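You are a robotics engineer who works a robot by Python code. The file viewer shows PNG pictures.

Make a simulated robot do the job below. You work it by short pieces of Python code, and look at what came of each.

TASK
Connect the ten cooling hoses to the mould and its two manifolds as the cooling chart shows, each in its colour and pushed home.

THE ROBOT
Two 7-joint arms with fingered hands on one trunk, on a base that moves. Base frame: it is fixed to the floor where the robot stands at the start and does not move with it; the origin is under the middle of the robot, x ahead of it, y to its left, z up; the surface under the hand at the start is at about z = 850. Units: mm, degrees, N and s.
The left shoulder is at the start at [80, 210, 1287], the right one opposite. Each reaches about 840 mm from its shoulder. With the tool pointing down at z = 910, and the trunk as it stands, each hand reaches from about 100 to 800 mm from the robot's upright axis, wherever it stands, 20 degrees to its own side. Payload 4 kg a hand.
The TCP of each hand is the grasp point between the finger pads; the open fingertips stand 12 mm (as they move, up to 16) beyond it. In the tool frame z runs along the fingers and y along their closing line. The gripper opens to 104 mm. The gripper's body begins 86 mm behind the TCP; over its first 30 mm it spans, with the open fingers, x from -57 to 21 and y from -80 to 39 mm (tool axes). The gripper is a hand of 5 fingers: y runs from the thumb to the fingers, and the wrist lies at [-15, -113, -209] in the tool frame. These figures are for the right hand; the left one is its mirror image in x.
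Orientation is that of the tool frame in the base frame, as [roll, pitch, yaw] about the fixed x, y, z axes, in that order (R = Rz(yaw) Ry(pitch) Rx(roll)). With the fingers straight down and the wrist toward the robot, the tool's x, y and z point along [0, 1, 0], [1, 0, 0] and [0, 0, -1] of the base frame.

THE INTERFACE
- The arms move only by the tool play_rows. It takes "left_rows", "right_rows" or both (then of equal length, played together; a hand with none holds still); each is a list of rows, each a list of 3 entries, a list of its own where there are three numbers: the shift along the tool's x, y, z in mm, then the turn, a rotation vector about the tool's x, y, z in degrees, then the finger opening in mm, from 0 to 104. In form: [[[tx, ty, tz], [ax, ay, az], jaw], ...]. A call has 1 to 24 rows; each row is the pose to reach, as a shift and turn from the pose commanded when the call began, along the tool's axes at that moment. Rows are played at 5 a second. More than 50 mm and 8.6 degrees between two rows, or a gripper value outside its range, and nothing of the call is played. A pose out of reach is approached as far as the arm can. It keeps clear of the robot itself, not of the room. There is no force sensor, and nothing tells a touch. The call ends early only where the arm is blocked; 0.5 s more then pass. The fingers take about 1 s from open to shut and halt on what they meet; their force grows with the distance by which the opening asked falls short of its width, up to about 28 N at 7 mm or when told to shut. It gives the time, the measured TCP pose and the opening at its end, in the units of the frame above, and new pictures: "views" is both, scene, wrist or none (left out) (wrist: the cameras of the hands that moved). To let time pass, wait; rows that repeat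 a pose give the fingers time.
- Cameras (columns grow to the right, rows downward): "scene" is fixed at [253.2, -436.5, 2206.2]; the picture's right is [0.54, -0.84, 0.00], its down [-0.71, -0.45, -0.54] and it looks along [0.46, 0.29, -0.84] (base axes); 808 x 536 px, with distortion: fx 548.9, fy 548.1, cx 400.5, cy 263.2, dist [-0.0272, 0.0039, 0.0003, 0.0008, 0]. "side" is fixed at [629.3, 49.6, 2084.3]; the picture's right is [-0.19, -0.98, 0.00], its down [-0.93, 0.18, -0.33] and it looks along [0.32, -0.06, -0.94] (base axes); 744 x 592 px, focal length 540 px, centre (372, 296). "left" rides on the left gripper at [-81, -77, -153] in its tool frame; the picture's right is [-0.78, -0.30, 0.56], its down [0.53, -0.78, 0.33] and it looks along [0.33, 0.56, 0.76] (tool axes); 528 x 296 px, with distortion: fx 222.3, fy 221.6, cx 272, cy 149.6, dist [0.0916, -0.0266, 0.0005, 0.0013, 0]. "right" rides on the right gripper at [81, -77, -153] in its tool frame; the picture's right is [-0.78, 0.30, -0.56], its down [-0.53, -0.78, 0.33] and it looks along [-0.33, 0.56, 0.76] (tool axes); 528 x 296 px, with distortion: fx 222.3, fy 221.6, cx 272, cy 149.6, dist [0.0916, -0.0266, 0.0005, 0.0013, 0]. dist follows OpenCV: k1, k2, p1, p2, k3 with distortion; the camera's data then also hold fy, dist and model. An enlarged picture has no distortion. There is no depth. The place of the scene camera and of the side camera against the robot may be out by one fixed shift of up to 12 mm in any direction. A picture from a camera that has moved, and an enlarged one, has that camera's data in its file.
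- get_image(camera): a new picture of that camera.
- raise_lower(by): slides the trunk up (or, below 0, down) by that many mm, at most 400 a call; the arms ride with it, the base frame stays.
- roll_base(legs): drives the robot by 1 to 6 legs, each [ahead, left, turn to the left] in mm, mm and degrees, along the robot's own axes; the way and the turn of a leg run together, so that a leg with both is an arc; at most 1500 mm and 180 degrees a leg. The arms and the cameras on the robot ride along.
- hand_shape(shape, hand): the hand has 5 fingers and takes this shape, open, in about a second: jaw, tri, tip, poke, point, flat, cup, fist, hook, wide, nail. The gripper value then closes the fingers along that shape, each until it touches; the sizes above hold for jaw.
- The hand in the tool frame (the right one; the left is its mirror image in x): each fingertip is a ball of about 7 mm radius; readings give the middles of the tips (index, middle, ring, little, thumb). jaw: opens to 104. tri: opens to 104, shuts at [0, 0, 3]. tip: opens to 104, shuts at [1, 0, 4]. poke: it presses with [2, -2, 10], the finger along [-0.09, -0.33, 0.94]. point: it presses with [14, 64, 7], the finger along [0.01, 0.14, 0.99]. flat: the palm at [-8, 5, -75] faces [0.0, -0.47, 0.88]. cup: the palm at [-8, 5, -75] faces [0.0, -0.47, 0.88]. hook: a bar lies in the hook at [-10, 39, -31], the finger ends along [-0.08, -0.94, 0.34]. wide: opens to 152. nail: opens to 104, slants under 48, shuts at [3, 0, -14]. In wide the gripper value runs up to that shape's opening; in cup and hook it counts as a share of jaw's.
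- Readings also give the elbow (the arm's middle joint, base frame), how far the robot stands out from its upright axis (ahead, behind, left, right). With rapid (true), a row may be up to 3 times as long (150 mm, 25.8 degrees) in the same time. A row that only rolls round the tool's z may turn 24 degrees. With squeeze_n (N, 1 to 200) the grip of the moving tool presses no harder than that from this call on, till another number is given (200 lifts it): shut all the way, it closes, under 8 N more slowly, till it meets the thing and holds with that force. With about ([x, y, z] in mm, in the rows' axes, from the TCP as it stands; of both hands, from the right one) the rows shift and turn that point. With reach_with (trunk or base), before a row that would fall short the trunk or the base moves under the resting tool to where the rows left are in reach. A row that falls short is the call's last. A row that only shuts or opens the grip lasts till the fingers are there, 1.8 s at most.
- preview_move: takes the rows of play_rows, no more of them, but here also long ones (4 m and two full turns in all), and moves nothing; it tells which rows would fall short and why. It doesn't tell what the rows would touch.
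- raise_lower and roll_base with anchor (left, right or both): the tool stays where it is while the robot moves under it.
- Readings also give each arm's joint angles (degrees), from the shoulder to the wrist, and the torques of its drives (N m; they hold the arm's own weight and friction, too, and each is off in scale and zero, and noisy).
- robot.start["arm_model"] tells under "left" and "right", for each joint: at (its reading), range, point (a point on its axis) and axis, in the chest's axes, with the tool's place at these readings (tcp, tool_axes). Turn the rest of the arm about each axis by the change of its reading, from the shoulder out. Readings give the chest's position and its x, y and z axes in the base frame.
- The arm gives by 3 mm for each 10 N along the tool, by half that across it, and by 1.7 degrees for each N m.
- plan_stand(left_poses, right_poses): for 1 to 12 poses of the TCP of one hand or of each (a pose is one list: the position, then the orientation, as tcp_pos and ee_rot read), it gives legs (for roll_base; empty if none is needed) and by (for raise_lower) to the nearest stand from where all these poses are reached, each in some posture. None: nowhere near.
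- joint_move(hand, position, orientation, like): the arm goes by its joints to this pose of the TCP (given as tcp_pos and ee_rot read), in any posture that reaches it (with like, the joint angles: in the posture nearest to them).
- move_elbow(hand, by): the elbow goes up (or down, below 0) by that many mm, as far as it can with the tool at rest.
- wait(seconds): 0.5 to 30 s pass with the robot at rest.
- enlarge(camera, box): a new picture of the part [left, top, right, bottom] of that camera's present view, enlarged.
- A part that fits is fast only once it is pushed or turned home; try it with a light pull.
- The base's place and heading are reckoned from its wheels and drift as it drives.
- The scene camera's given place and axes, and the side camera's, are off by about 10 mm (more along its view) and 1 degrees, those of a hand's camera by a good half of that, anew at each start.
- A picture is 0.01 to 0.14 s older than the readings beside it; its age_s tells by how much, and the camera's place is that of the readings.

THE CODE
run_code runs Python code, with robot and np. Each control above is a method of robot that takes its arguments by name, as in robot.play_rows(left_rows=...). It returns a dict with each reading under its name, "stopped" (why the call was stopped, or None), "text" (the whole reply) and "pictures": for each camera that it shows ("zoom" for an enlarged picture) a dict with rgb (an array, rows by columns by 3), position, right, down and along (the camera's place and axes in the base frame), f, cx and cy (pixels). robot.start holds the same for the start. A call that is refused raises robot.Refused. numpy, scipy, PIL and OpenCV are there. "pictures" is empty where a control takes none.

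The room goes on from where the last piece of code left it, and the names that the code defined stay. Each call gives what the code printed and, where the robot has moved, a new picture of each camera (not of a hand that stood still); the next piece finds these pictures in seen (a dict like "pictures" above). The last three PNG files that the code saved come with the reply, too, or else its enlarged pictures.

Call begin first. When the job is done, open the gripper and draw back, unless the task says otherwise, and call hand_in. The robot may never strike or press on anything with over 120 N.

Request:
begin()

```text
The code runs in /workdir/runs/start0.
clock: 0.0
left_tcp_pos: [499.5, 216.3, 1107.5]
left_ee_rot: [-179.9, 0.0, 90.0]
left_gripper_width: 103.9
left_shape: jaw
left_fingertips: [[-6.2, 58.9, 3.6], [11.1, 58.6, 4.0], [27.4, 60.7, 0.7], [42.9, 56.7, -19.4], [-0.4, -59.1, 2.2]]
left_joint angles: [7.6, 40.3, -4.2, 111.2, 5.3, -114.3, 0.3]
left_joint torques: [0.61, 15.09, -0.03, 1.58, -0.1, 1.0, -0.09]
left_elbow: [257.8, 234.6, 1043.3]
right_tcp_pos: [523.4, -182.0, 1036.3]
right_ee_rot: [-179.8, 0.0, 90.1]
right_gripper_width: 103.5
right_shape: jaw
right_fingertips: [[6.3, 58.1, 3.5], [-11.8, 59.5, 3.5], [-28.1, 59.2, -0.1], [-42.9, 56.9, -19.1], [0.2, -59.3, 2.1]]
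right_joint angles: [3.7, 30.4, -7.3, 106.1, 1.4, -99.2, 4.6]
right_joint torques: [-0.23, 12.94, 0.13, 3.23, -0.01, 1.0, 0.02]
right_elbow: [217.8, -222.6, 1018.9]
trunk travel left (down, up): [-662.0, 178.0]
robot x, y, heading: [-0.1, 1.2, 0.1]
stands out: [599.0, 270.0, 283.0, 279.0]
chest position: [2.9, -0.2, 1285.4]
chest axes: [[1.0, 0.0, -0.0026], [0.0, 1.0, -0.0001], [0.0026, 0.0001, 1.0]]
at 0 s; pictures: scene, right, left, side
```

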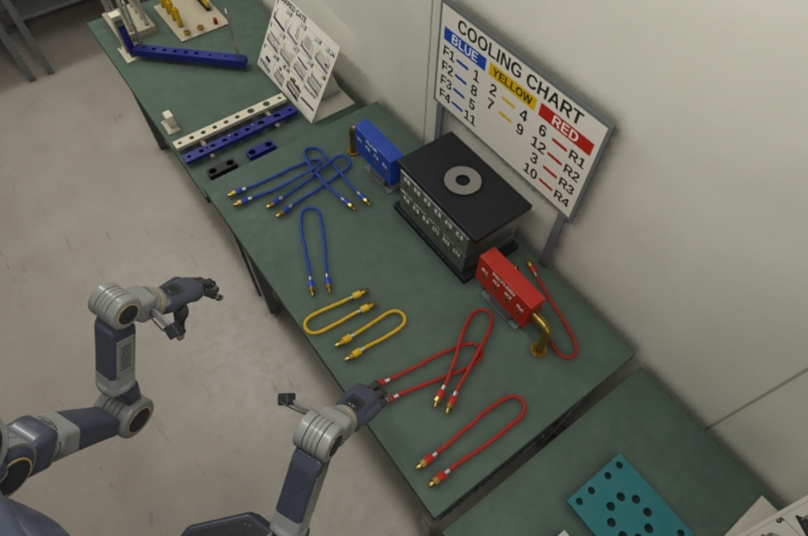

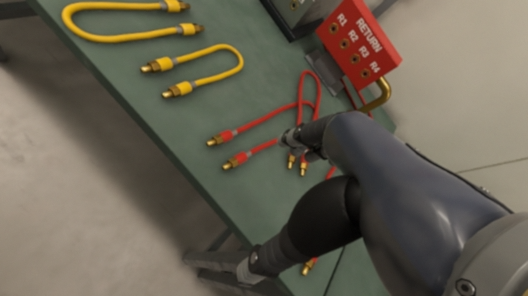

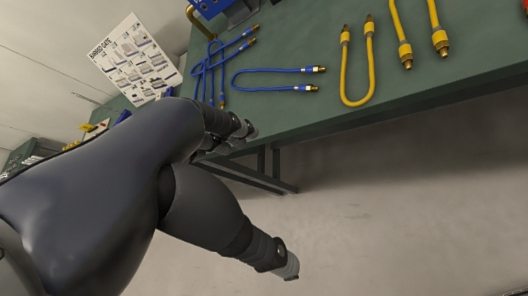

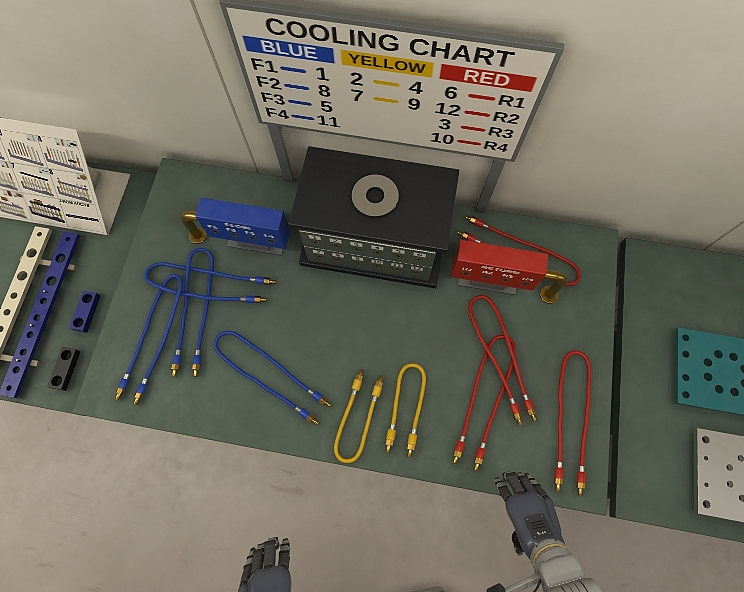

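```python
import numpy as np, json
from PIL import Image
print(robot.start.keys())
print(robot.start['arm_model'])
def save(p,name):
    Image.fromarray(p['rgb']).save(name)
r=robot.enlarge(camera='side',box=[215,0,575,170]); save(r['pictures']['zoom'],'a.png'); print({k:v for k,v in r['pictures']['zoom'].items() if k!='rgb'}, r['pictures']['zoom']['rgb'].shape)
r=robot.enlarge(camera='side',box=[285,190,465,310]); save(r['pictures']['zoom'],'b.png')
r=robot.enlarge(camera='scene',box=[380,130,540,300]); save(r['pictures']['zoom'],'c.png')
```

```text
dict_keys(['stopped', 'text', 'clock', 'left_tcp_pos', 'left_ee_rot', 'left_gripper_width', 'left_shape', 'left_fingertips', 'left_joint angles', 'left_joint torques', 'left_elbow', 'right_tcp_pos', 'right_ee_rot', 'right_gripper_width', 'right_shape', 'right_fingertips', 'right_joint angles', 'right_joint torques', 'right_elbow', 'trunk travel left (down, up)', 'robot x, y, heading', 'stands out', 'chest position', 'chest axes', 'pictures', 'arm_model'])
{'left': {'at': [7.6, 40.32, -4.17, 111.23, 5.28, -114.27, 0.28], 'range': [[-107.0, 107.0], [-66.0, 124.0], [-147.0, 147.0], [2.0, 147.0], [-164.0, 164.0], [-115.0, 115.0], [-172.0, 172.0]], 'point': [[76.5, 209.9, 70.3], [76.6, 209.9, 0.3], [134.5, 217.6, -68.1], [254.4, 235.0, -240.8], [282.7, 232.8, -147.0], [380.0, 231.9, 32.3], [422.4, 231.9, -23.4]], 'axis': [[-0.0026, -0.0001, 1.0], [0.1323, -0.9912, 0.0003], [-0.6434, -0.0857, 0.7607], [0.0771, -0.9959, -0.0469], [-0.4769, 0.0044, -0.8789], [-0.0038, -1.0, -0.003], [-0.6052, -0.0001, 0.7961]], 'slides': [False, False, False, False, False, False, False], 'tcp': [494.4, 216.9, -176.4], 'tool_axes': [[-0.0001, 1.0, 0.0001], [1.0, 0.0001, 0.0042], [0.0042, 0.0001, -1.0]]}, 'right': {'at': [3.71, 30.36, -7.34, 106.14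, 1.4, -99.23, 4.56], 'range': [[-107.0, 107.0], [-66.0, 124.0], [-147.0, 147.0], [2.0, 147.0], [-164.0, 164.0], [-115.0, 115.0], [-172.0, 172.0]], 'point': [[76.5, -210.1, 70.3], [76.6, -210.1, 0.3], [122.2, -213.1, -77.3], [211.4, -221.3, -268.3], [262.8, -213.6, -185.1], [402.8, -197.6, -37.6], [445.1, -197.6, -93.3]], 'axis': [[0.0026, 0.0001, -1.0], [-0.0647, -0.9979, -0.0003], [0.5066, -0.0326, -0.8616], [0.0456, -0.9969, 0.0646], [0.6863, 0.0782, 0.7231], [0.0634, -0.9968, 0.0477], [0.6051, 0.0003, -0.7962]], 'slides': [False, False, False, False, False, False, False], 'tcp': [517.1, -182.6, -246.3], 'tool_axes': [[0.0, 1.0, 0.0004], [1.0, 0.0, 0.0041], [0.0041, 0.0004, -1.0]]}}
{'position': array([ 629.3,   49.6, 2084.3]), 'right': array([-0.1941, -0.981 ,  0.    ]), 'down': array([-0.9259,  0.1832, -0.3303]), 'along': array([ 0.324 , -0.0641, -0.9439]), 'f': 1116.4, 'cx': 324.5, 'cy': 611.7, 'age_s': 0.095} (592, 744, 3)
at 0 s; pictures: a.png, b.png, c.png
```

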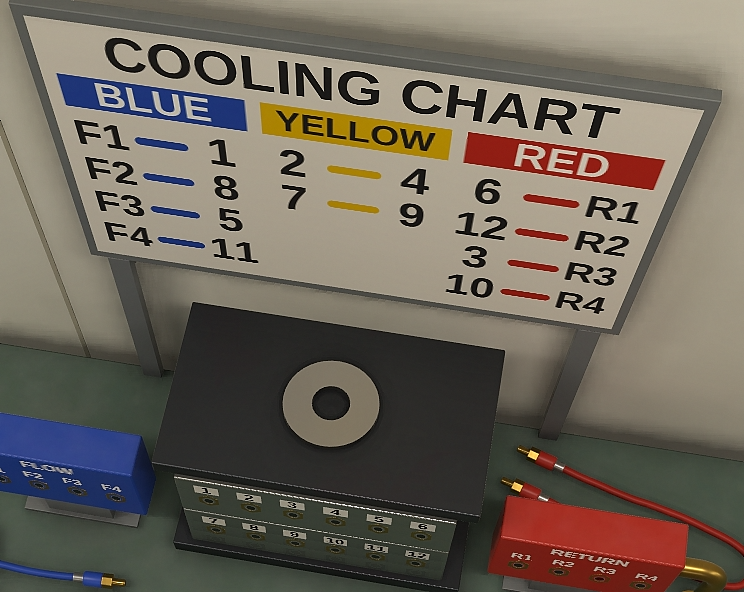

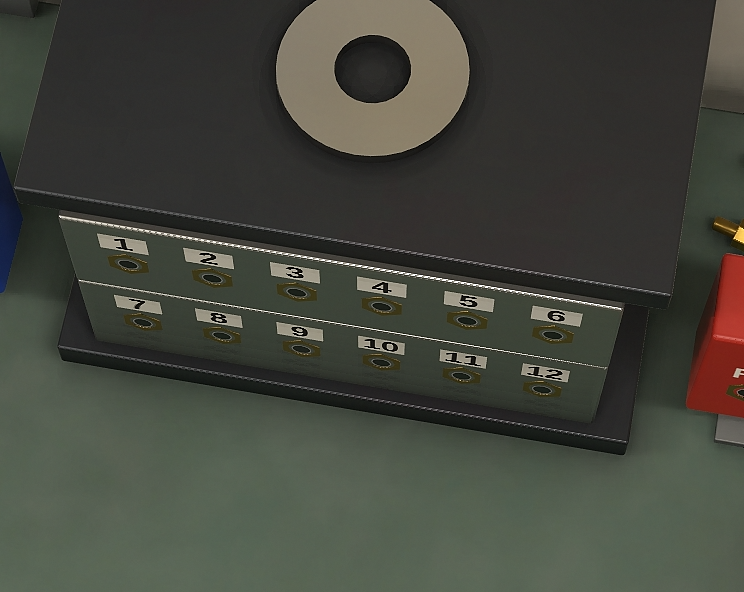

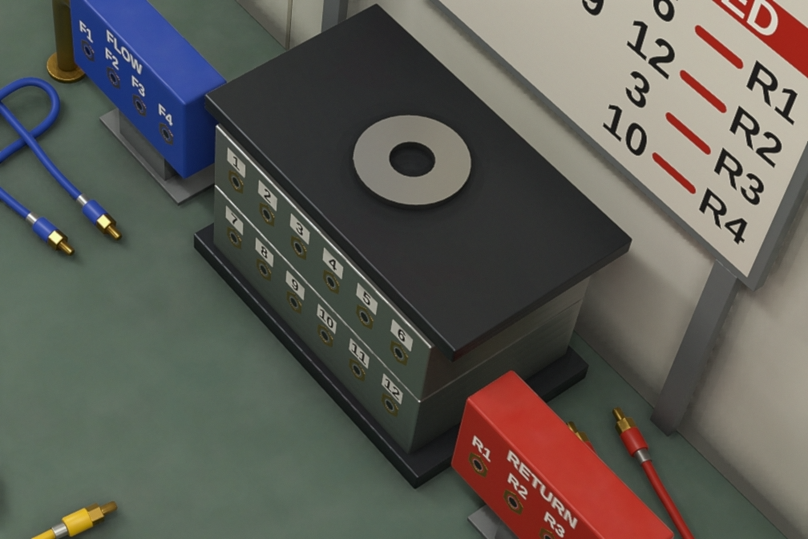

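```python
Z={}
r=robot.enlarge(camera='side',box=[100,190,350,440]); Z['a']=r['pictures']['zoom']; save(Z['a'],'a.png')
r=robot.enlarge(camera='side',box=[420,190,630,510]); Z['b']=r['pictures']['zoom']; save(Z['b'],'b.png')
r=robot.enlarge(camera='side',box=[300,350,440,470]); Z['c']=r['pictures']['zoom']; save(Z['c'],'c.png')
for k in Z: print({a:v for a,v in Z[k].items() if a!='rgb'})
for k,p in robot.start['pictures'].items(): print(k,{a:v for a,v in p.items() if a!='rgb'})
```

```text
{'position': array([ 629.3,   49.6, 2084.3]), 'right': array([-0.1941, -0.981 ,  0.    ]), 'down': array([-0.9259,  0.1832, -0.3303]), 'along': array([ 0.324 , -0.0641, -0.9439]), 'f': 1279.2, 'cx': 720.1, 'cy': 251.0, 'age_s': 0.095}
{'position': array([ 629.3,   49.6, 2084.3]), 'right': array([-0.1941, -0.981 ,  0.    ]), 'down': array([-0.9259,  0.1832, -0.3303]), 'along': array([ 0.324 , -0.0641, -0.9439]), 'f': 999.4, 'cx': 89.0, 'cy': 196.1, 'age_s': 0.095}
{'position': array([ 629.3,   49.6, 2084.3]), 'right': array([-0.1941, -0.981 ,  0.    ]), 'down': array([-0.9259,  0.1832, -0.3303]), 'along': array([ 0.324 , -0.0641, -0.9439]), 'f': 2664.9, 'cx': 381.9, 'cy': -266.4, 'age_s': 0.095}
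scene {'position': array([ 253.2, -436.5, 2206.2]), 'right': array([ 0.5392, -0.8422,  0.    ]), 'down': array([-0.7067, -0.4524, -0.5439]), 'along': array([ 0.4581,  0.2933, -0.8391]), 'f': 548.9, 'cx': 400.5, 'cy': 263.2, 'fy': 548.1, 'dist': array([-0.0272,  0.0039,  0.0003,  0.0008,  0.    ]), 'model': 'radial', 'age_s': 0.102}
right {'position': array([ 447.4, -101.6, 1190.9]), 'right': array([ 0.2969, -0.7758,  0.5567]), 'down': array([-0.7771, -0.535 , -0.3313]), 'along': array([ 0.5549, -0.3342, -0.7618]), 'f': 222.3, 'cx': 272.0, 'cy': 149.6, 'fy': 221.6, 'dist': array([ 0.0916, -0.0266,  0.0005,  0.0013,  0.    ]), 'model': 'radial', 'age_s': 0.028}
left {'position': array([ 423.7,  135. , 1260.3]), 'right': array([-0.2977, -0.7767, -0.555 ]), 'down': array([-0.7763,  0.5353, -0.3328]), 'along': array([ 0.5556,  0.3319, -0.7623]), 'f': 222.3, 'cx': 272.0, 'cy': 149.6, 'fy': 221.6, 'dist': array([ 0.0916, -0.0266,  0.0005,  0.0013,  0.    ]), 'model': 'radial', 'age_s': 0.052}
side {'position': array([ 629.3,   49.6, 2084.3]), 'right': array([-0.1941, -0.981 ,  0.    ]), 'down': array([-0.9259,  0.1832, -0.3303]), 'along': array([ 0.324 , -0.0641, -0.9439]), 'f': 540.2, 'cx': 372.0, 'cy': 296.0, 'age_s': 0.095}
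at 0 s; pictures: a.png, b.png, c.png
```

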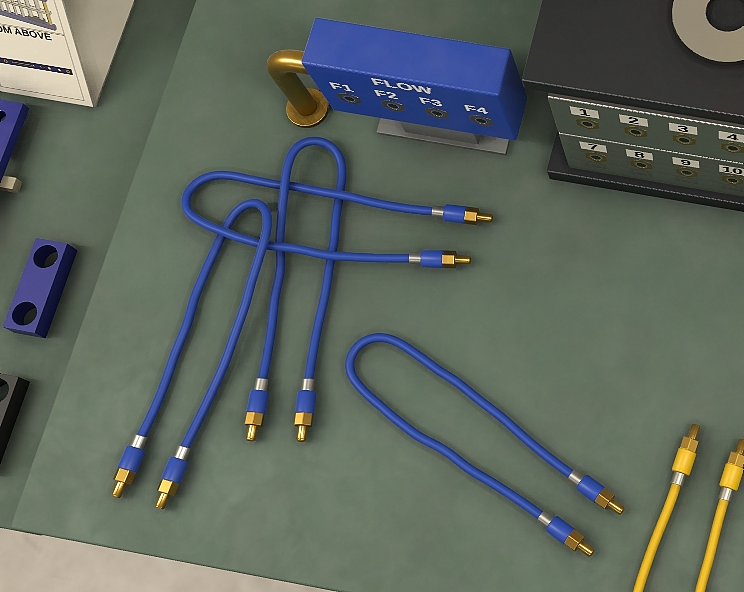

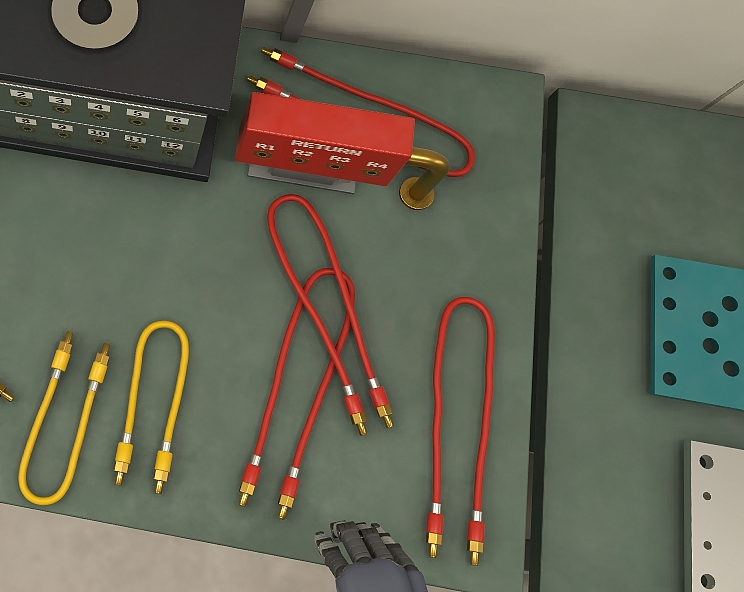

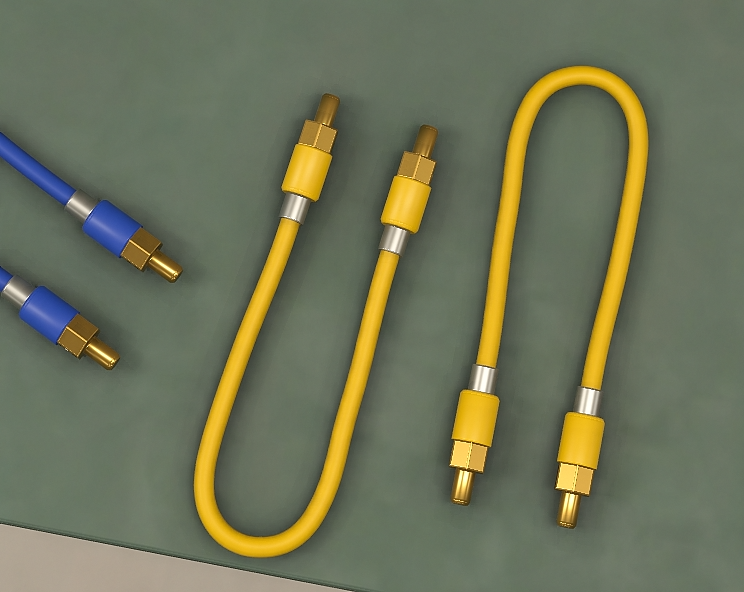

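```python
lib = r'''
import numpy as np, cv2
from PIL import Image, ImageDraw
from scipy.spatial.transform import Rotation as Rot
from scipy.optimize import least_squares
def save(p,name):
    Image.fromarray(p['rgb'] if isinstance(p,dict) else p).save(name)
def Kd(p):
    K=np.array([[p['f'],0,p['cx']],[0,p.get('fy',p['f']),p['cy']],[0,0,1.]])
    d=np.array(p.get('dist',np.zeros(5)),float)
    return K,d
def camR(p):
    M=np.array([p['right'],p['down'],p['along']],float).T
    u,s,vt=np.linalg.svd(M); return u@vt
def ray(p,uv):
    K,d=Kd(p)
    n=cv2.undistortPointsIter(np.array([[uv]],float),K,d,None,None,(3,50,1e-9))[0,0]
    v=camR(p)@np.array([n[0],n[1],1.]); return np.array(p['position'],float),v/np.linalg.norm(v)
def proj(p,X):
    K,d=Kd(p); X=np.atleast_2d(np.array(X,float))
    Xc=(X-np.array(p['position']))@camR(p)
    uv=cv2.projectPoints(Xc,np.zeros(3),np.zeros(3),K,d)[0][:,0]
    return uv if len(uv)>1 else uv[0]
def onz(p,uv,z):
    o,v=ray(p,uv); return o+v*(z-o[2])/v[2]
def onplane(p,uv,P0,n):
    o,v=ray(p,uv); n=np.array(n,float); return o+v*np.dot(np.array(P0)-o,n)/np.dot(v,n)
def tri(obs):
    A=np.zeros((3,3)); b=np.zeros(3); rs=[ray(p,uv) for p,uv in obs]
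    for o,v in rs:
        M=np.eye(3)-np.outer(v,v); A+=M; b+=M@o
    X=np.linalg.solve(A,b)
    return X,[float(np.linalg.norm(np.cross(X-o,v))) for o,v in rs]
def rpy2R(r): return Rot.from_euler('xyz',r,degrees=True).as_matrix()
def R2rpy(R): return Rot.from_matrix(R).as_euler('xyz',degrees=True)
def unit(v):
    v=np.array(v,float); return v/np.linalg.norm(v)
def rotax(ax,deg): return Rot.from_rotvec(unit(ax)*np.radians(deg)).as_matrix()
np.set_printoptions(precision=1,suppress=True,linewidth=160)
'''
open('lib.py','w').write(lib); exec(lib)
def zoom(cam,box,name=None):
    r=robot.enlarge(camera=cam,box=[int(b) for b in box]); p=r['pictures']['zoom']
    if name: save(p,name)
    return p
Z['sm']=zoom('side',[295,205,440,300],'a.png')
Z['cm']=zoom('scene',[390,165,510,275],'b.png')
```

```text
at 0 s; pictures: a.png, b.png
```

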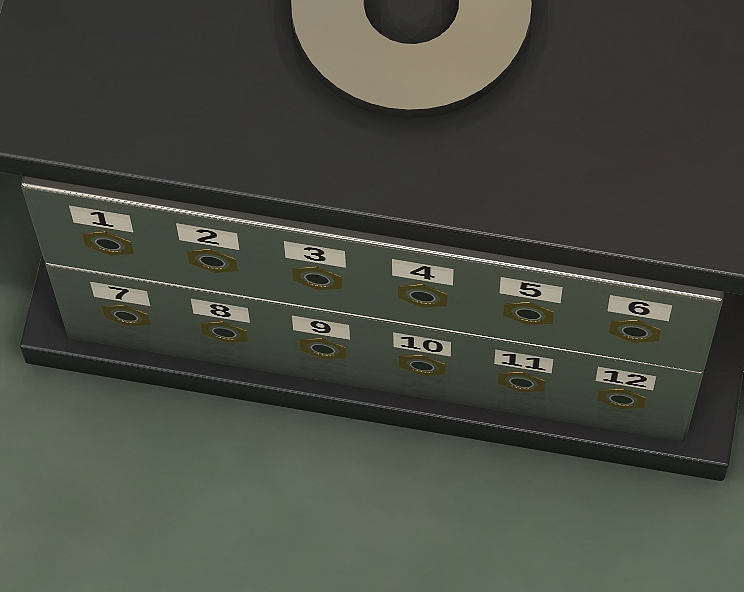

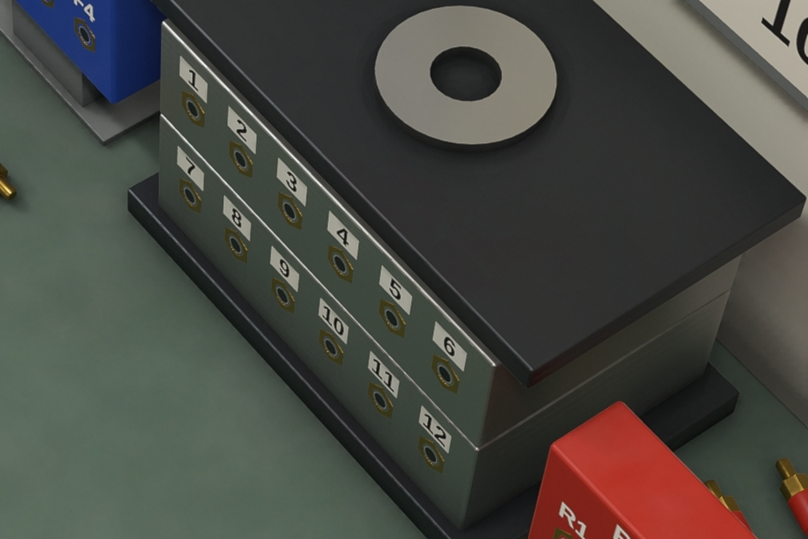

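```python
sm={1:(107.5,244),2:(212,261),3:(316.5,279),4:(422.5,296.5),5:(528,314),6:(634.5,332),7:(125.5,316),8:(224,332.5),9:(322.5,349),10:(421.5,366),11:(521,383),12:(621.5,399.5)}
cm={1:(193,108),2:(240,159),3:(289.5,211),4:(340,264),5:(392,318),6:(445,373.5),7:(190,195),8:(236,244),9:(283,295),10:(331,347),11:(380,400),12:(431,454)}
P0={}
for k in sm:
    X,e=tri([(Z['sm'],sm[k]),(Z['cm'],cm[k])]); P0[k]=X; print(k,X,np.round(e,1))
Z['sf']=zoom('side',[180,185,300,265],'a.png')
Z['cf']=zoom('scene',[335,110,420,200],'b.png')
```

```text
1 [1104.9   76.7 1067.3] [11.5 11.5]
2 [1091.    36.9 1063.3] [11.7 11.7]
3 [1077.4   -3.2 1058.6] [11.5 11.5]
4 [1063.   -43.9 1055.4] [11.4 11.4]
5 [1048.9  -84.6 1051.9] [11.2 11.2]
6 [1034.2 -125.6 1049.2] [11.1 11.1]
7 [1105.5   76.9  990.8] [12.7 12.7]
8 [1091.4   36.8  987.3] [12.6 12.6]
9 [1077.7   -3.4  982.8] [12.5 12.5]
10 [1063.3  -43.9  979. ] [12.4 12.4]
11 [1048.6  -84.6  975.9] [12.4 12.4]
12 [1033.9 -125.7  973.3] [12.2 12.2]
at 0 s; pictures: a.png, b.png
```

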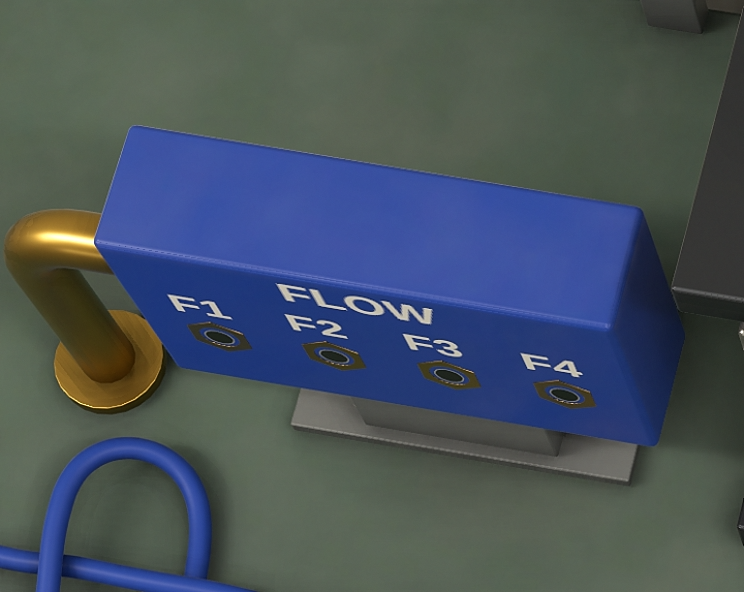

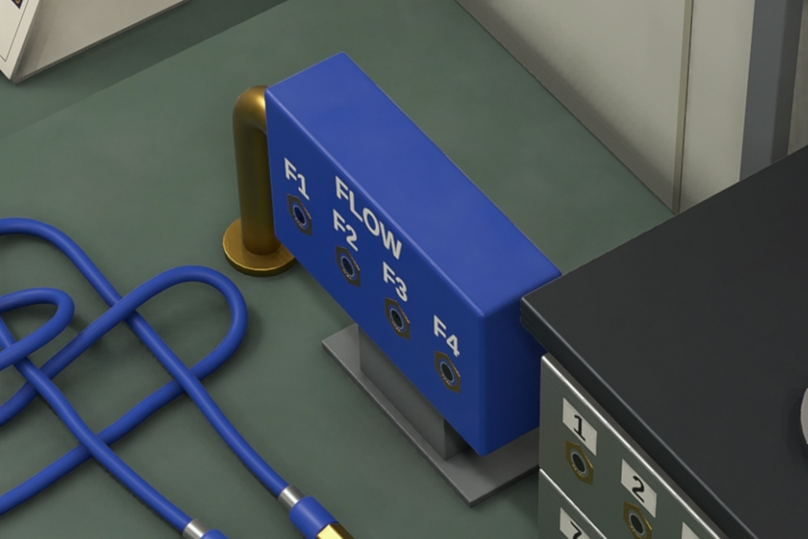

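```python
Z['sr']=zoom('side',[445,205,590,310],'a.png')
Z['cr']=zoom('scene',[460,240,590,365],'b.png')
```

```text
at 0 s; pictures: a.png, b.png
```

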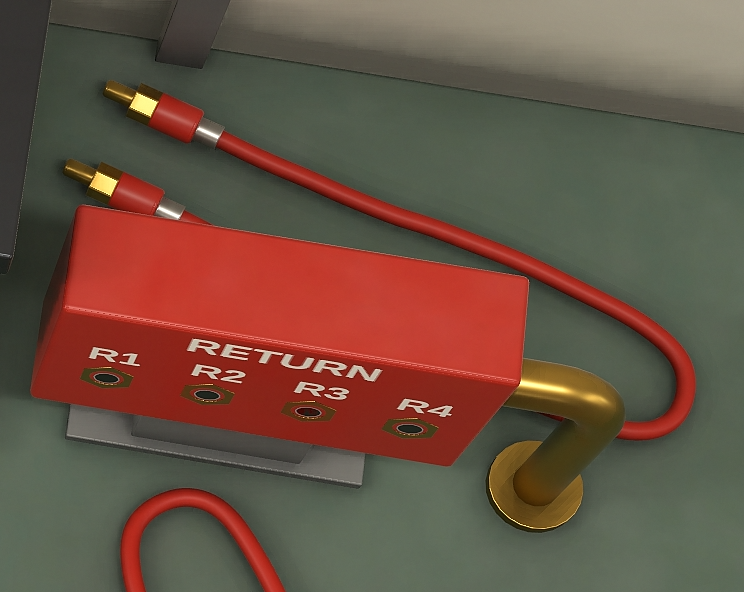

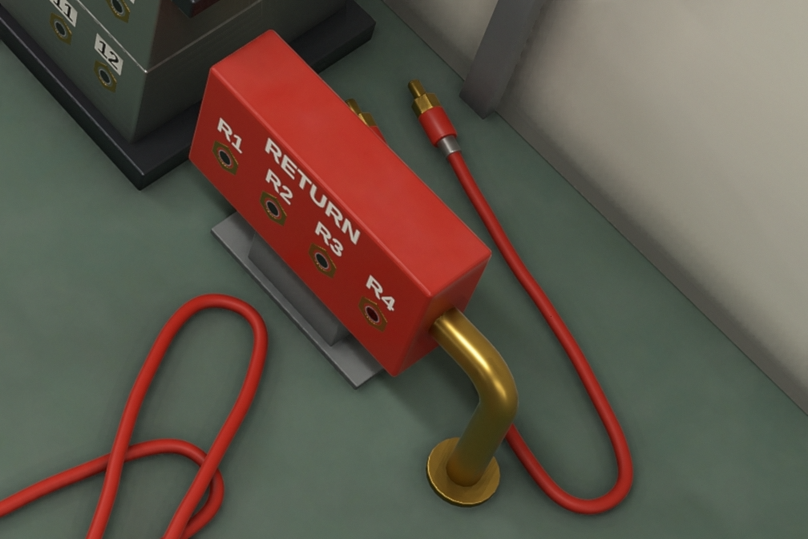

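```python
S=robot.start['pictures']
for nm,uv in dict(FL=(75,413),FR=(608,514),BR=(618,230),BL=(163,159)).items(): print(nm,onz(S['side'],uv,850))
for nm,uv in dict(FL=(208,195),FR=(436,520),BR=(635,356),BL=(378,102)).items(): print(nm,onz(S['scene'],uv,850))
sf={'F1':(220,336),'F2':(334,355),'F3':(449,374),'F4':(564,394)}
cf={'F1':(300,214),'F2':(348,265),'F3':(397,317),'F4':(447,371)}
sr={'R1':(106,378),'R2':(207,395),'R3':(308,412),'R4':(411,429)}
cr={'R1':(226,157),'R2':(273,207),'R3':(322,260),'R4':(373,314)}
for k in sf:
    X,e=tri([(Z['sf'],sf[k]),(Z['cf'],cf[k])]); P0[k]=X; print(k,X,np.round(e,1))
for k in sr:
    X,e=tri([(Z['sr'],sr[k]),(Z['cr'],cr[k])]); P0[k]=X; print(k,X,np.round(e,1))
zoom('scene',[0,260,420,536],'a.png')
zoom('left',[130,60,400,296],'b.png')
zoom('right',[0,60,400,296],'c.png')
```

```text
FL [909.1 675.5 850. ]
FR [ 475.2 -430.2  850. ]
BR [1105.7 -678.8  850. ]
BL [1539.   435.6  850. ]
FL [880.1 700.7 850. ]
FR [ 451.5 -404.9  850. ]
BR [1081.9 -647.7  850. ]
BL [1540.7  485.4  850. ]
F1 [1174.1  280.2 1057. ] [13. 13.]
F2 [1162.1  244.  1052.3] [12.9 12.9]
F3 [1149.6  207.1 1048.3] [12.8 12.8]
F4 [1137.2  170.3 1043.4] [12.7 12.7]
R1 [ 999.4 -223.8 1008.5] [11.1 11.1]
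R2 [ 984.3 -263.3 1007.5] [11.1 11.1]
R3 [ 969.9 -303.4 1004. ] [11.2 11.2]
R4 [ 955.  -344.1 1001.9] [11.2 11.2]
at 0 s; pictures: a.png, b.png, c.png
```

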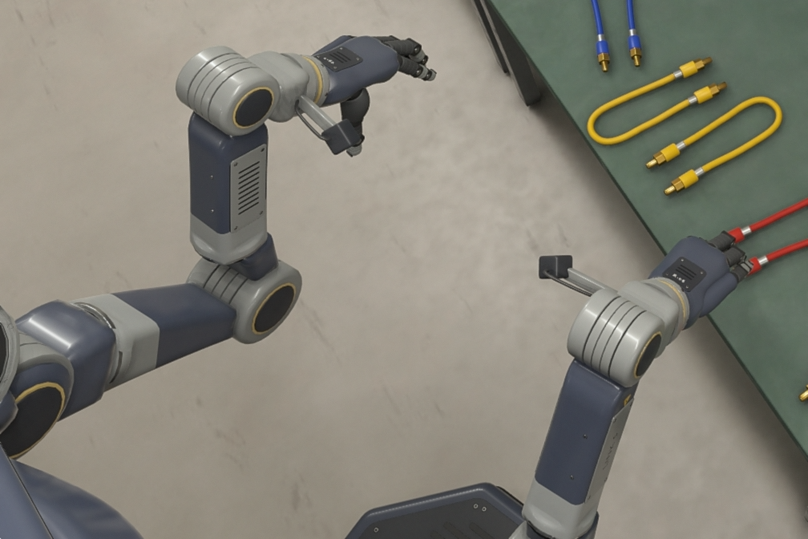

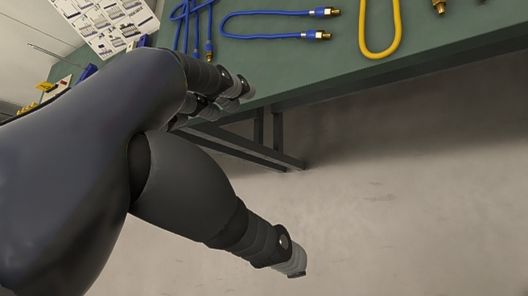

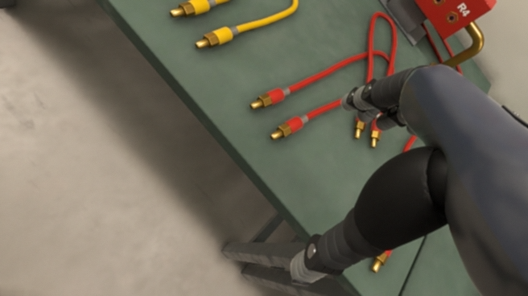

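```python
def still(j,n=1): return [[[0,0,0],[0,0,0],j]]*n
for sh in ['jaw','tri','tip']:
    r=robot.hand_shape(shape=sh,hand='right')
    print(sh,r['right_gripper_width'],r['right_fingertips'])
    for j in [50,35,20,10]:
        r=robot.play_rows(right_rows=still(j),views='none')
        print('  ',j,r['right_gripper_width'],r['right_fingertips'])
        if j==20:
            save(robot.get_image(camera='right')['pictures']['right'],sh+'.png')
print(r['text'])
```

```text
jaw 103.5 [[6.3, 58.1, 3.5], [-11.8, 59.5, 3.5], [-28.1, 59.2, -0.1], [-42.9, 56.9, -19.1], [0.2, -59.3, 2.1]]
   50 49.4 [[5.4, 30.9, 4.0], [-11.1, 32.5, 3.5], [-27.0, 33.2, -0.3], [-43.3, 33.9, -11.5], [-0.5, -32.3, 3.6]]
   35 32.0 [[5.9, 24.0, 4.2], [-11.2, 24.2, 3.7], [-26.9, 25.3, -0.1], [-43.0, 27.8, -12.0], [0.1, -24.0, 3.7]]
   20 19.0 [[5.7, 14.7, 4.2], [-10.8, 16.8, 3.6], [-26.7, 17.3, -0.3], [-43.6, 18.8, -11.9], [0.2, -14.0, 1.7]]
   10 11.4 [[6.1, 7.8, 2.9], [-10.9, 9.6, 2.7], [-26.6, 12.6, 0.1], [-43.2, 15.2, -11.0], [1.4, -5.0, -0.2]]
tri 97.3 [[9.3, 58.5, 2.7], [-9.4, 57.6, 5.2], [-25.0, -6.8, -51.3], [-35.7, -9.6, -58.5], [0.0, -57.8, 2.1]]
   50 44.1 [[9.2, 28.7, 2.7], [-9.0, 29.8, 2.8], [-24.9, -6.7, -56.4], [-36.2, -7.9, -63.1], [1.4, -26.1, 2.7]]
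   35 33.6 [[8.1, 24.5, 3.6], [-9.2, 25.0, 4.4], [-25.4, -6.9, -55.2], [-36.2, -7.8, -61.0], [0.3, -25.5, 3.5]]
   20 20.3 [[8.9, 16.5, 4.0], [-9.1, 17.4, 3.8], [-25.4, -6.9, -55.2], [-36.2, -7.8, -61.0], [0.2, -17.8, 2.7]]
   10 11.3 [[8.0, 8.7, 3.2], [-8.6, 9.1, 1.2], [-25.1, -7.0, -56.9], [-36.1, -7.8, -63.8], [1.3, -6.1, 1.0]]
tip 97.3 [[0.6, 56.7, 2.4], [-8.9, -4.5, -45.4], [-24.7, -7.0, -55.1], [-35.5, -8.7, -62.0], [0.5, -58.1, 1.1]]
   50 50.1 [[-0.2, 31.7, 4.9], [-9.0, -4.0, -47.4], [-24.7, -7.0, -55.1], [-35.5, -8.7, -62.0], [-0.3, -33.0, 2.7]]
   35 36.8 [[0.2, 24.0, 3.7], [-9.0, -4.0, -47.4], [-24.7, -7.0, -55.1], [-35.5, -8.7, -62.0], [-0.3, -25.1, 1.8]]
   20 18.5 [[0.5, 12.3, 2.6], [-9.1, -4.0, -47.7], [-24.7, -7.0, -55.1], [-35.5, -8.7, -62.0], [0.1, -14.1, 2.2]]
   10 9.4 [[1.0, 8.1, 2.6], [-9.1, -4.0, -47.7], [-24.7, -7.0, -55.1], [-35.5, -8.7, -62.0], [1.5, -9.1, 2.3]]
clock: 18.2
left_tcp_pos: [499.7, 216.3, 1107.3]
left_ee_rot: [-179.9, 0.0, 90.0]
left_gripper_width: 103.9
left_shape: jaw
left_fingertips: [[-6.2, 58.9, 3.6], [11.1, 58.6, 4.0], [27.4, 60.7, 0.7], [42.9, 56.7, -19.4], [-0.4, -59.1, 2.2]]
left_joint angles: [7.6, 40.3, -4.2, 111.1, 5.3, -114.3, 0.3]
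left_joint torques: [0.9, 14.67, 0.3, 1.98, -0.12, 0.96, -0.1]
left_elbow: [257.8, 234.6, 1043.3]
right_tcp_pos: [520.6, -182.0, 1037.9]
right_ee_rot: [-179.8, 0.0, 90.1]
right_gripper_width: 9.4
right_shape: tip
right_fingertips: [[1.0, 8.1, 2.6], [-9.1, -4.0, -47.7], [-24.7, -7.0, -55.1], [-35.5, -8.7, -62.0], [1.5, -9.1, 2.3]]
right_joint angles: [3.7, 30.3, -7.3, 106.4, 1.4, -99.5, 4.6]
right_joint torques: [-0.23, 12.77, 0.12, 3.12, -0.01, 0.96, 0.02]
right_elbow: [217.8, -222.6, 1018.9]
right joints allow a turn about the tool's z of: [180.0, -200.0]
trunk travel left (down, up): [-662.0, 178.0]
robot x, y, heading: [-0.1, 1.2, 0.1]
stands out: [576.0, 270.0, 283.0, 279.0]
chest position: [2.8, -0.2, 1285.4]
chest axes: [[1.0, 0.0, -0.0026], [0.0, 1.0, -0.0001], [0.0026, 0.0001, 1.0]]
at 18 s; pictures: scene, right, side, jaw.png, tri.png, tip.png
```

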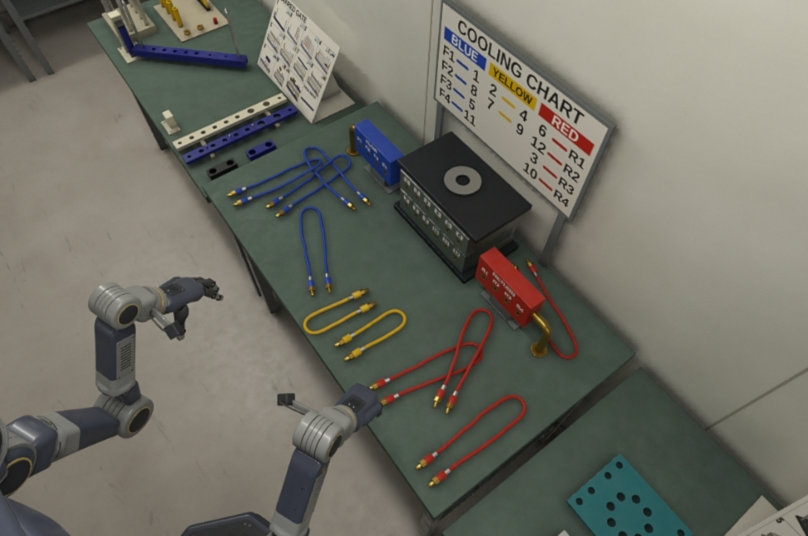

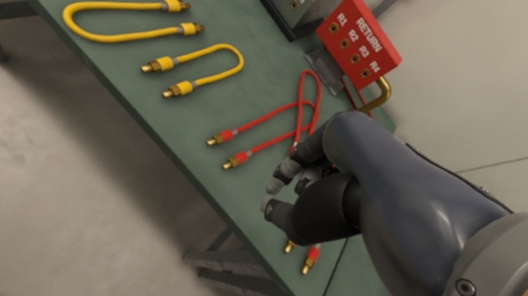

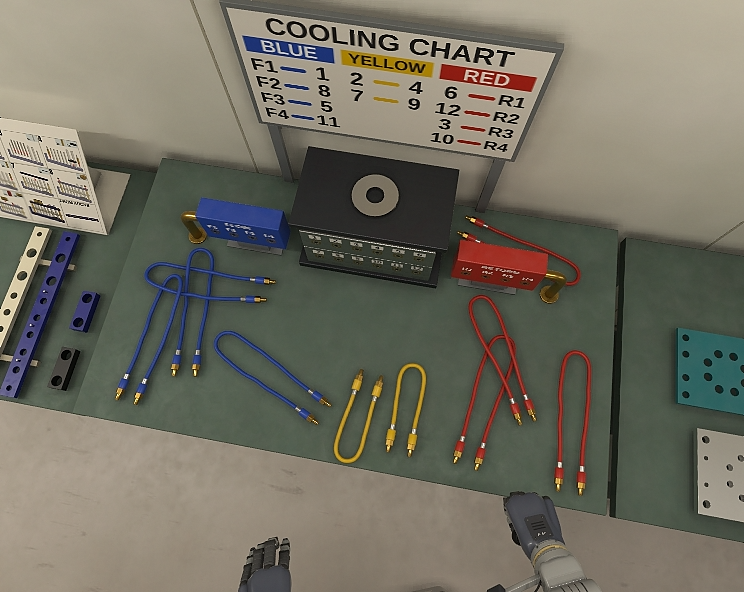

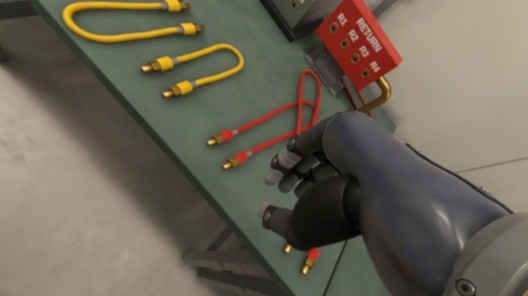

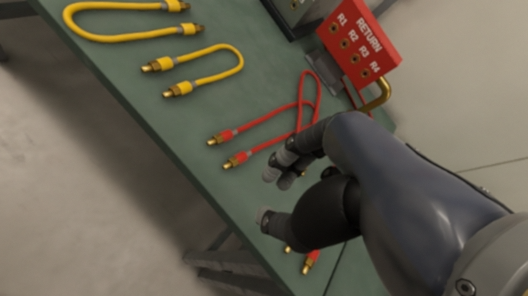

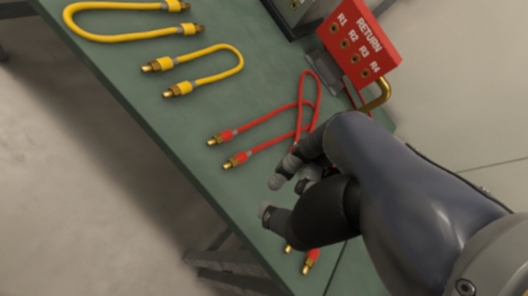

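```python
lib2 = r'''
from scipy.spatial.transform import Slerp
ST={}
LOG=[]
def upd(r):
    for k,v in r.items():
        if k not in('pictures','text'): ST[k]=v
    ST['text']=r.get('text')
    if r.get('stopped'): print('STOPPED:',r['stopped'])
    return r
def pose(h): return np.array(ST[h+'_tcp_pos'],float),rpy2R(ST[h+'_ee_rot'])
def joints(h): return np.array(ST[h+'_joint angles'],float)
def torq(h): return np.array(ST[h+'_joint torques'],float)
JAW={'left':104,'right':104}
AM=robot.start['arm_model']
def fk(h,q,full=False):
    m=AM[h]; R=np.eye(3); t=np.zeros(3); pts=[]; axs=[]
    for i in range(7):
        a=unit(m['axis'][i]); p=np.array(m['point'][i])
        pts.append(R@p+t); axs.append(R@a)
        Ri=Rot.from_rotvec(a*np.radians(q[i]-m['at'][i])).as_matrix()
        t=R@(p-Ri@p)+t; R=R@Ri
    P=R@np.array(m['tcp'])+t; RR=R@np.array(m['tool_axes']).T
    if full: return P,RR,np.array(pts),np.array(axs)
    return P,RR
def chest(): return np.array(ST['chest position'],float),np.array(ST['chest axes'],float).T
def jac(h,q):
    P,RR,pts,axs=fk(h,q,True)
    return np.vstack([np.cross(axs,P-pts).T,axs.T]),P,RR,pts
def ik(h,P,R,q0,ch=None,it=60,margin=2):
    c,C=ch if ch is not None else chest()
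    Pc=C.T@(np.array(P)-c); Rc=C.T@R; q=np.array(q0,float); rg=np.array(AM[h]['range'])
    W=np.array([1,1,1,250,250,250.])
    for _ in range(it):
        J,p,r,pts=jac(h,q)
        e=np.r_[Pc-p,Rot.from_matrix(Rc@r.T).as_rotvec()]*W
        if np.linalg.norm(e)<0.3: break
        Jw=J*W[:,None]; act=np.ones(7,bool)
        for k in range(3):
            Ja=Jw*act
            dq=np.degrees(Ja.T@np.linalg.solve(Ja@Ja.T+100*np.eye(6),e))
            s=np.abs(dq).max()
            if s>15: dq*=15/s
            bad=((q+dq<rg[:,0]+margin)&(dq<0))|((q+dq>rg[:,1]-margin)&(dq>0))
            if not (bad&act).any(): break
            act&=~bad
        q=np.clip(q+dq,rg[:,0]+margin,rg[:,1]-margin)
    return q,float(np.linalg.norm(e)),c+C@pts[3]
def rows_to(h,way,step=30,astep=7,start=None):
    """way: list of (P,R,jaw) in base frame -> list of absolute poses"""
    p,R=start if start is not None else pose(h); j=JAW[h]; out=[]
    for w in way:
        P2=p if w[0] is None else np.array(w[0],float); R2=R if w[1] is None else w[1]; j2=j if (len(w)<3 or w[2] is None) else w[2]
        rv=Rot.from_matrix(R.T@R2).as_rotvec()
        n=max(1,int(np.ceil(max(np.linalg.norm(P2-p)/step,np.degrees(np.linalg.norm(rv))/astep))))
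        for i in range(1,n+1):
            s=i/n; out.append((p+(P2-p)*s,R@Rot.from_rotvec(rv*s).as_matrix(),j2))
        p,R,j=P2,R2,j2
    return out
def rel(p0,R0,abs_):
    return [[[float(x) for x in R0.T@(P-p0)],[float(x) for x in np.degrees(Rot.from_matrix(R0.T@R).as_rotvec())],float(j)] for P,R,j in abs_]
def play(h,abs_,start=None,**kw):
    p0,R0=start if start is not None else pose(h)
    i=0; r=None
    while i<len(abs_):
        ch=[]
        for a in abs_[i:i+24]:
            if ch and np.degrees(np.linalg.norm(Rot.from_matrix(R0.T@a[1]).as_rotvec()))>150: break
            ch.append(a)
        i+=len(ch)
        r=upd(robot.play_rows(**{h+'_rows':rel(p0,R0,ch)},views='none',**kw))
        JAW[h]=ch[-1][2]; p0,R0=ch[-1][0],ch[-1][1]
        if r['stopped']: return r
        p,R=pose(h)
        if np.linalg.norm(p-p0)>12: print('SHORT',p,p0,r['text'][:300]); r['stopped']='short'; return r
    return r
def err(h,P,R):
    p,r=pose(h); return P-p,np.degrees(Rot.from_matrix(R@r.T).as_rotvec())
def go(h,P=None,R=None,jaw=None,step=30,astep=7,via=(),fix=0,**kw):
    p,r0=pose(h); P=p if P is None else np.array(P,float); R=r0 if R is None else R
    r=play(h,rows_to(h,list(via)+[(P,R,jaw)],step,astep),**kw)
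    for _ in range(fix):
        if r['stopped']: break
        e,a=err(h,P,R)
        if np.linalg.norm(e)<0.5 and np.linalg.norm(a)<0.4: break
        r=play(h,rows_to(h,[(P,R,jaw)],step,astep),**kw)
    return r
def grip(h,j,n=1,**kw):
    JAW[h]=j
    return upd(robot.play_rows(**{h+'_rows':[[[0,0,0],[0,0,0],float(j)]]*n},views='none',**kw))
def prev(h,way):
    p0,R0=pose(h)
    ab=rows_to(h,way,step=1000,astep=60)
    r=robot.preview_move(**{h+'_rows':rel(p0,R0,ab)}); return r['text']
def snap(cam,name=None):
    r=robot.get_image(camera=cam); p=r['pictures'][cam]
    if name: save(p,name)
    return p
def zoom(cam,box,name=None):
    r=robot.enlarge(camera=cam,box=[int(round(b)) for b in box]); p=r['pictures']['zoom']
    if name: save(p,name)
    return p
def show(h):
    p,R=pose(h); print(h,p,np.array(ST[h+'_ee_rot']),'w',ST[h+'_gripper_width'],'q',joints(h),'elb',ST[h+'_elbow'])
'''
open('lib2.py','w').write(lib2); exec(lib2)
upd(robot.hand_shape(shape='tri',hand='right')); upd(robot.hand_shape(shape='tri',hand='left'))
for h in ['left','right']:
    grip(h,40); c,C=chest(); P,R=fk(h,joints(h)); print(c+C@P,R2rpy(C@R)); show(h)
r=upd(robot.roll_base(legs=[[0,0,-21.3],[220,366,0]])); print(r['text'])
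```

```text
[ 495.2  216.4 1108. ] [180.  -0.  90.]
left [ 498.5  216.4 1107.9] [-179.9    0.    90. ] w 40.8 q [   7.6   40.3   -4.2  111.5    5.3 -114.6    0.3] elb [257.8, 234.6, 1043.3]
[ 517.9 -182.9 1038.2] [180.   -0.1  89.9]
right [ 520.6 -182.  1037.9] [-179.8    0.    90.1] w 38.8 q [  3.7  30.3  -7.3 106.4   1.4 -99.5   4.6] elb [217.8, -222.6, 1018.9]
clock: 28.5
left_tcp_pos: [882.6, 284.8, 1109.3]
left_ee_rot: [180.0, -0.1, 69.2]
left_gripper_width: 40.8
left_shape: tri
left_fingertips: [[-8.8, 26.9, 3.4], [9.0, 27.1, 4.2], [24.4, -6.6, -54.4], [36.9, -8.6, -61.8], [-0.2, -28.4, 2.2]]
left_joint angles: [7.6, 40.3, -4.2, 111.6, 5.3, -114.6, 0.3]
left_joint torques: [1.25, 14.94, 0.21, 1.3, -0.16, 1.06, -0.14]
left_elbow: [665.0, 388.8, 1047.6]
right_tcp_pos: [762.5, -96.6, 1037.7]
right_ee_rot: [-179.9, -0.1, 69.2]
right_gripper_width: 39.9
right_shape: tri
right_fingertips: [[8.2, 27.1, 4.7], [-9.7, 27.4, 4.0], [-24.7, -7.0, -55.1], [-37.6, -8.5, -62.5], [-0.8, -28.0, 2.7]]
right_joint angles: [3.7, 30.3, -7.3, 106.5, 1.4, -99.6, 4.6]
right_joint torques: [-1.11, 13.57, -0.12, 3.04, 0.05, 1.08, 0.07]
right_elbow: [463.8, -24.2, 1017.8]
trunk travel left (down, up): [-662.0, 178.0]
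robot x, y, heading: [342.3, 258.2, -20.8]
stands out: [583.0, 270.0, 281.0, 281.0]
chest position: [344.9, 256.5, 1287.6]
chest axes: [[0.9349, -0.3549, -0.0017], [0.3549, 0.9349, 0.0015], [0.0011, -0.002, 1.0]]
at 28 s; pictures: scene, right, left, side
```

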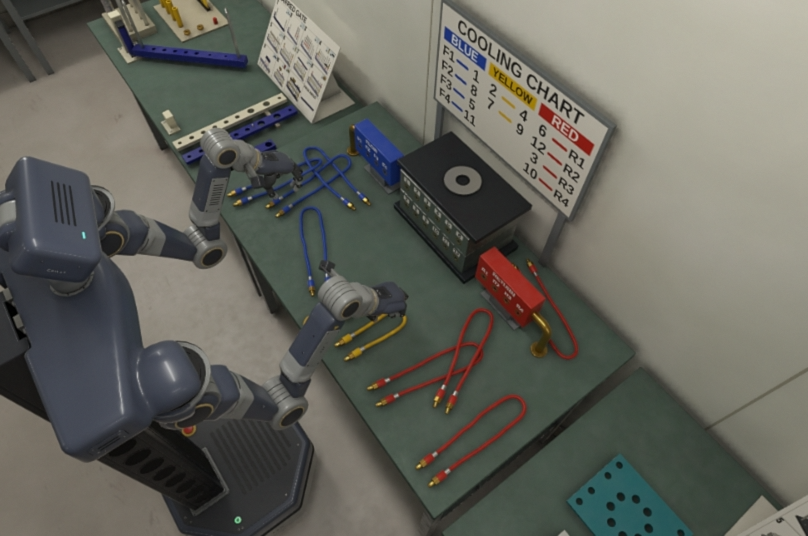

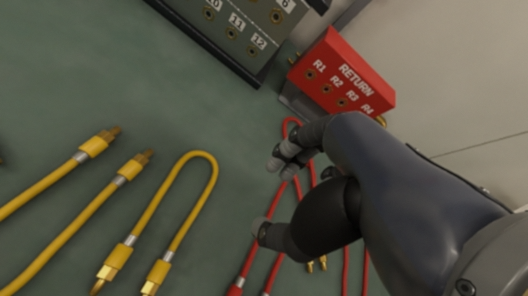

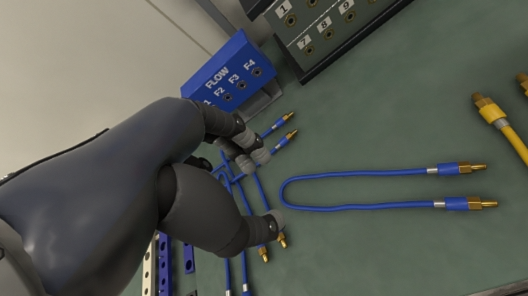

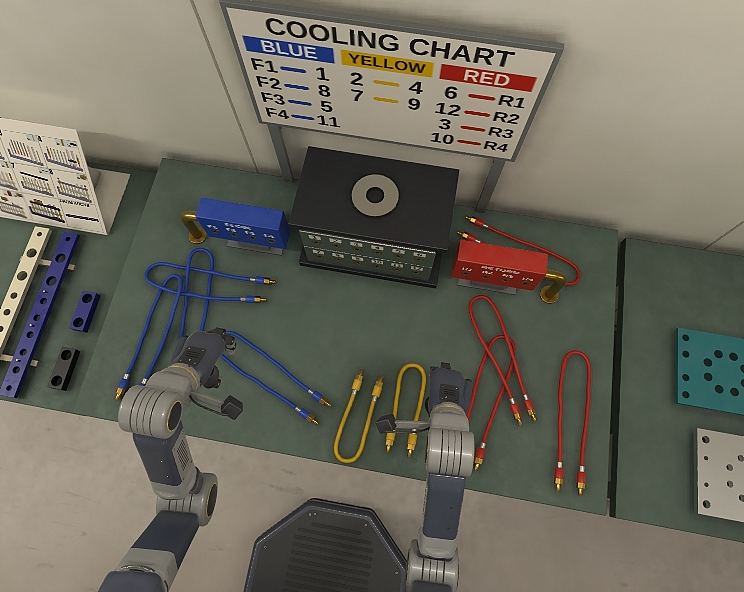

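```python
UP=np.array([0,0,1.])
def graspR(h,a,th,roll=0):
    a=unit(a); up=unit(UP-a*np.dot(UP,a))
    if roll: up=rotax(a,roll if h=='right' else -roll)@up   # roll>0: hand leans to its own (finger) side
    t=np.radians(th); x=np.cos(t)*a+np.sin(t)*up; z=np.sin(t)*a-np.cos(t)*up
    if h=='left': x=-x
    return np.array([x,np.cross(z,x),z]).T
def azi(d): return np.array([np.cos(np.radians(d)),np.sin(np.radians(d)),0])
rng=np.random.default_rng(0)
def iks(h,P,R,ch=None,n=12):
    rg=np.array(AM[h]['range']); out=[]
    for i in range(n):
        q0=np.array(AM[h]['at'],float)+(rng.normal(size=7)*[30,20,50,20,60,40,70] if i else 0)
        q0=np.clip(q0,rg[:,0]+3,rg[:,1]-3)
        q,e,el=ik(h,P,R,q0,ch)
        if e<1: out.append((min((q-rg[:,0]).min(),(rg[:,1]-q).min()),q,el))
    return sorted(out,key=lambda x:-x[0])
import time; t0=time.time()
for zc in [1287,1400]:
  for d in [640,700]:
    ch=(np.array([3,0,zc]),np.eye(3)); print('zc',zc,'d',d)
    for y,z in [(106,960),(21,960),(-106,960),(-340,1000)]:
        s=iks('right',[d-26,y,z],graspR('right',[1,0,0],30),ch,6)
        print('  ins',y,z,len(s),(round(s[0][0]),s[0][1].round(),s[0][2].round()) if s else '')
    for az in [180,-90,90]:
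        s=iks('right',[d-340,-200,860],graspR('right',azi(az),30),ch,6)
        print('  pick',az,len(s),(round(s[0][0]),s[0][1].round(),s[0][2].round()) if s else '')
print(time.time()-t0)
```

```text
zc 1287 d 640
  ins 106 960 0 
  ins 21 960 5 (19, array([-38.,  57.,  -5.,  34., -42., -96., 138.]), array([ 271.,  -63., 1108.]))
  ins -106 960 5 (39, array([-54.,  51.,  54.,  62., -81., -76., 111.]), array([ 200.,  -20., 1088.]))
  ins -340 1000 6 (49, array([-32.,  47.,  57.,  80., -62., -66.,  74.]), array([ 251.,  -84., 1074.]))
  pick 180 5 (21, array([ 69.,  45., -95.,  80.,  90., -94., -65.]), array([ 138., -415., 1075.]))
  pick -90 0 
  pick 90 5 (33, array([ 28., -27.,  10., 114.,  50., -75., -35.]), array([ -52., -134., 1028.]))
zc 1287 d 700
  ins 106 960 0 
  ins 21 960 0 
  ins -106 960 5 (38, array([-38.,  56.,  38.,  42., -75., -77., 119.]), array([ 263.,  -53., 1108.]))
  ins -340 1000 5 (52, array([-23.,  54.,  51.,  63., -67., -63.,  82.]), array([ 291., -106., 1101.]))
  pick 180 5 (35, array([  51.,   66., -112.,   66.,  122.,  -77.,  -74.]), array([ 241., -437., 1173.]))
  pick -90 4 (26, array([-51.,  72., 121.,  65.,  59.,  87.,   2.]), array([ 250.,   24., 1205.]))
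  pick 90 6 (39, array([ 37., -16.,  -3., 108.,  43., -75., -29.]), array([  -2., -150., 1004.]))
zc 1400 d 640
  ins 106 960 0 
  ins 21 960 0 
  ins -106 960 6 (38, array([-35.,  39.,  17.,  44., -57., -77., 132.]), array([ 219., -107., 1155.]))
  ins -340 1000 4 (50, array([-10.,  28.,  20.,  68., -46., -65.,  99.]), array([ 203., -181., 1128.]))
  pick 180 5 (37, array([  58.,   44., -106.,   57.,   99.,  -78.,  -82.]), array([ 176., -402., 1189.]))
  pick -90 3 (10, array([  21.,   39.,  -96.,   56.,   58., -105., -122.]), array([ 251., -296., 1169.]))
  pick 90 5 (43, array([ 58., -23.,  -7.,  90.,  47., -71., -59.]), array([   8.,  -96., 1131.]))
zc 1400 d 700
  ins 106 960 0 
  ins 21 960 0 
  ins -106 960 6 (15, array([-24.,  55.,  -3.,  17., -46., -71., 142.]), array([ 293., -116., 1211.]))
  ins -340 1000 6 (48, array([-10.,  42.,  27.,  50., -56., -59., 102.]), array([ 262., -168., 1165.]))
  pick 180 5 (35, array([  41.,   49., -101.,   40.,  110.,  -80.,  -88.]), array([ 239., -375., 1206.]))
  pick -90 2 (9, array([   8.,   41.,  -79.,   39.,   52., -106., -133.]), array([ 271., -256., 1173.]))
  pick 90 6 (52, array([ 21., -14.,   8.,  85.,  52., -58., -43.]), array([  -5., -174., 1114.]))
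5.187021970748901
at 28 s; pictures: none, as the robot has not moved
```

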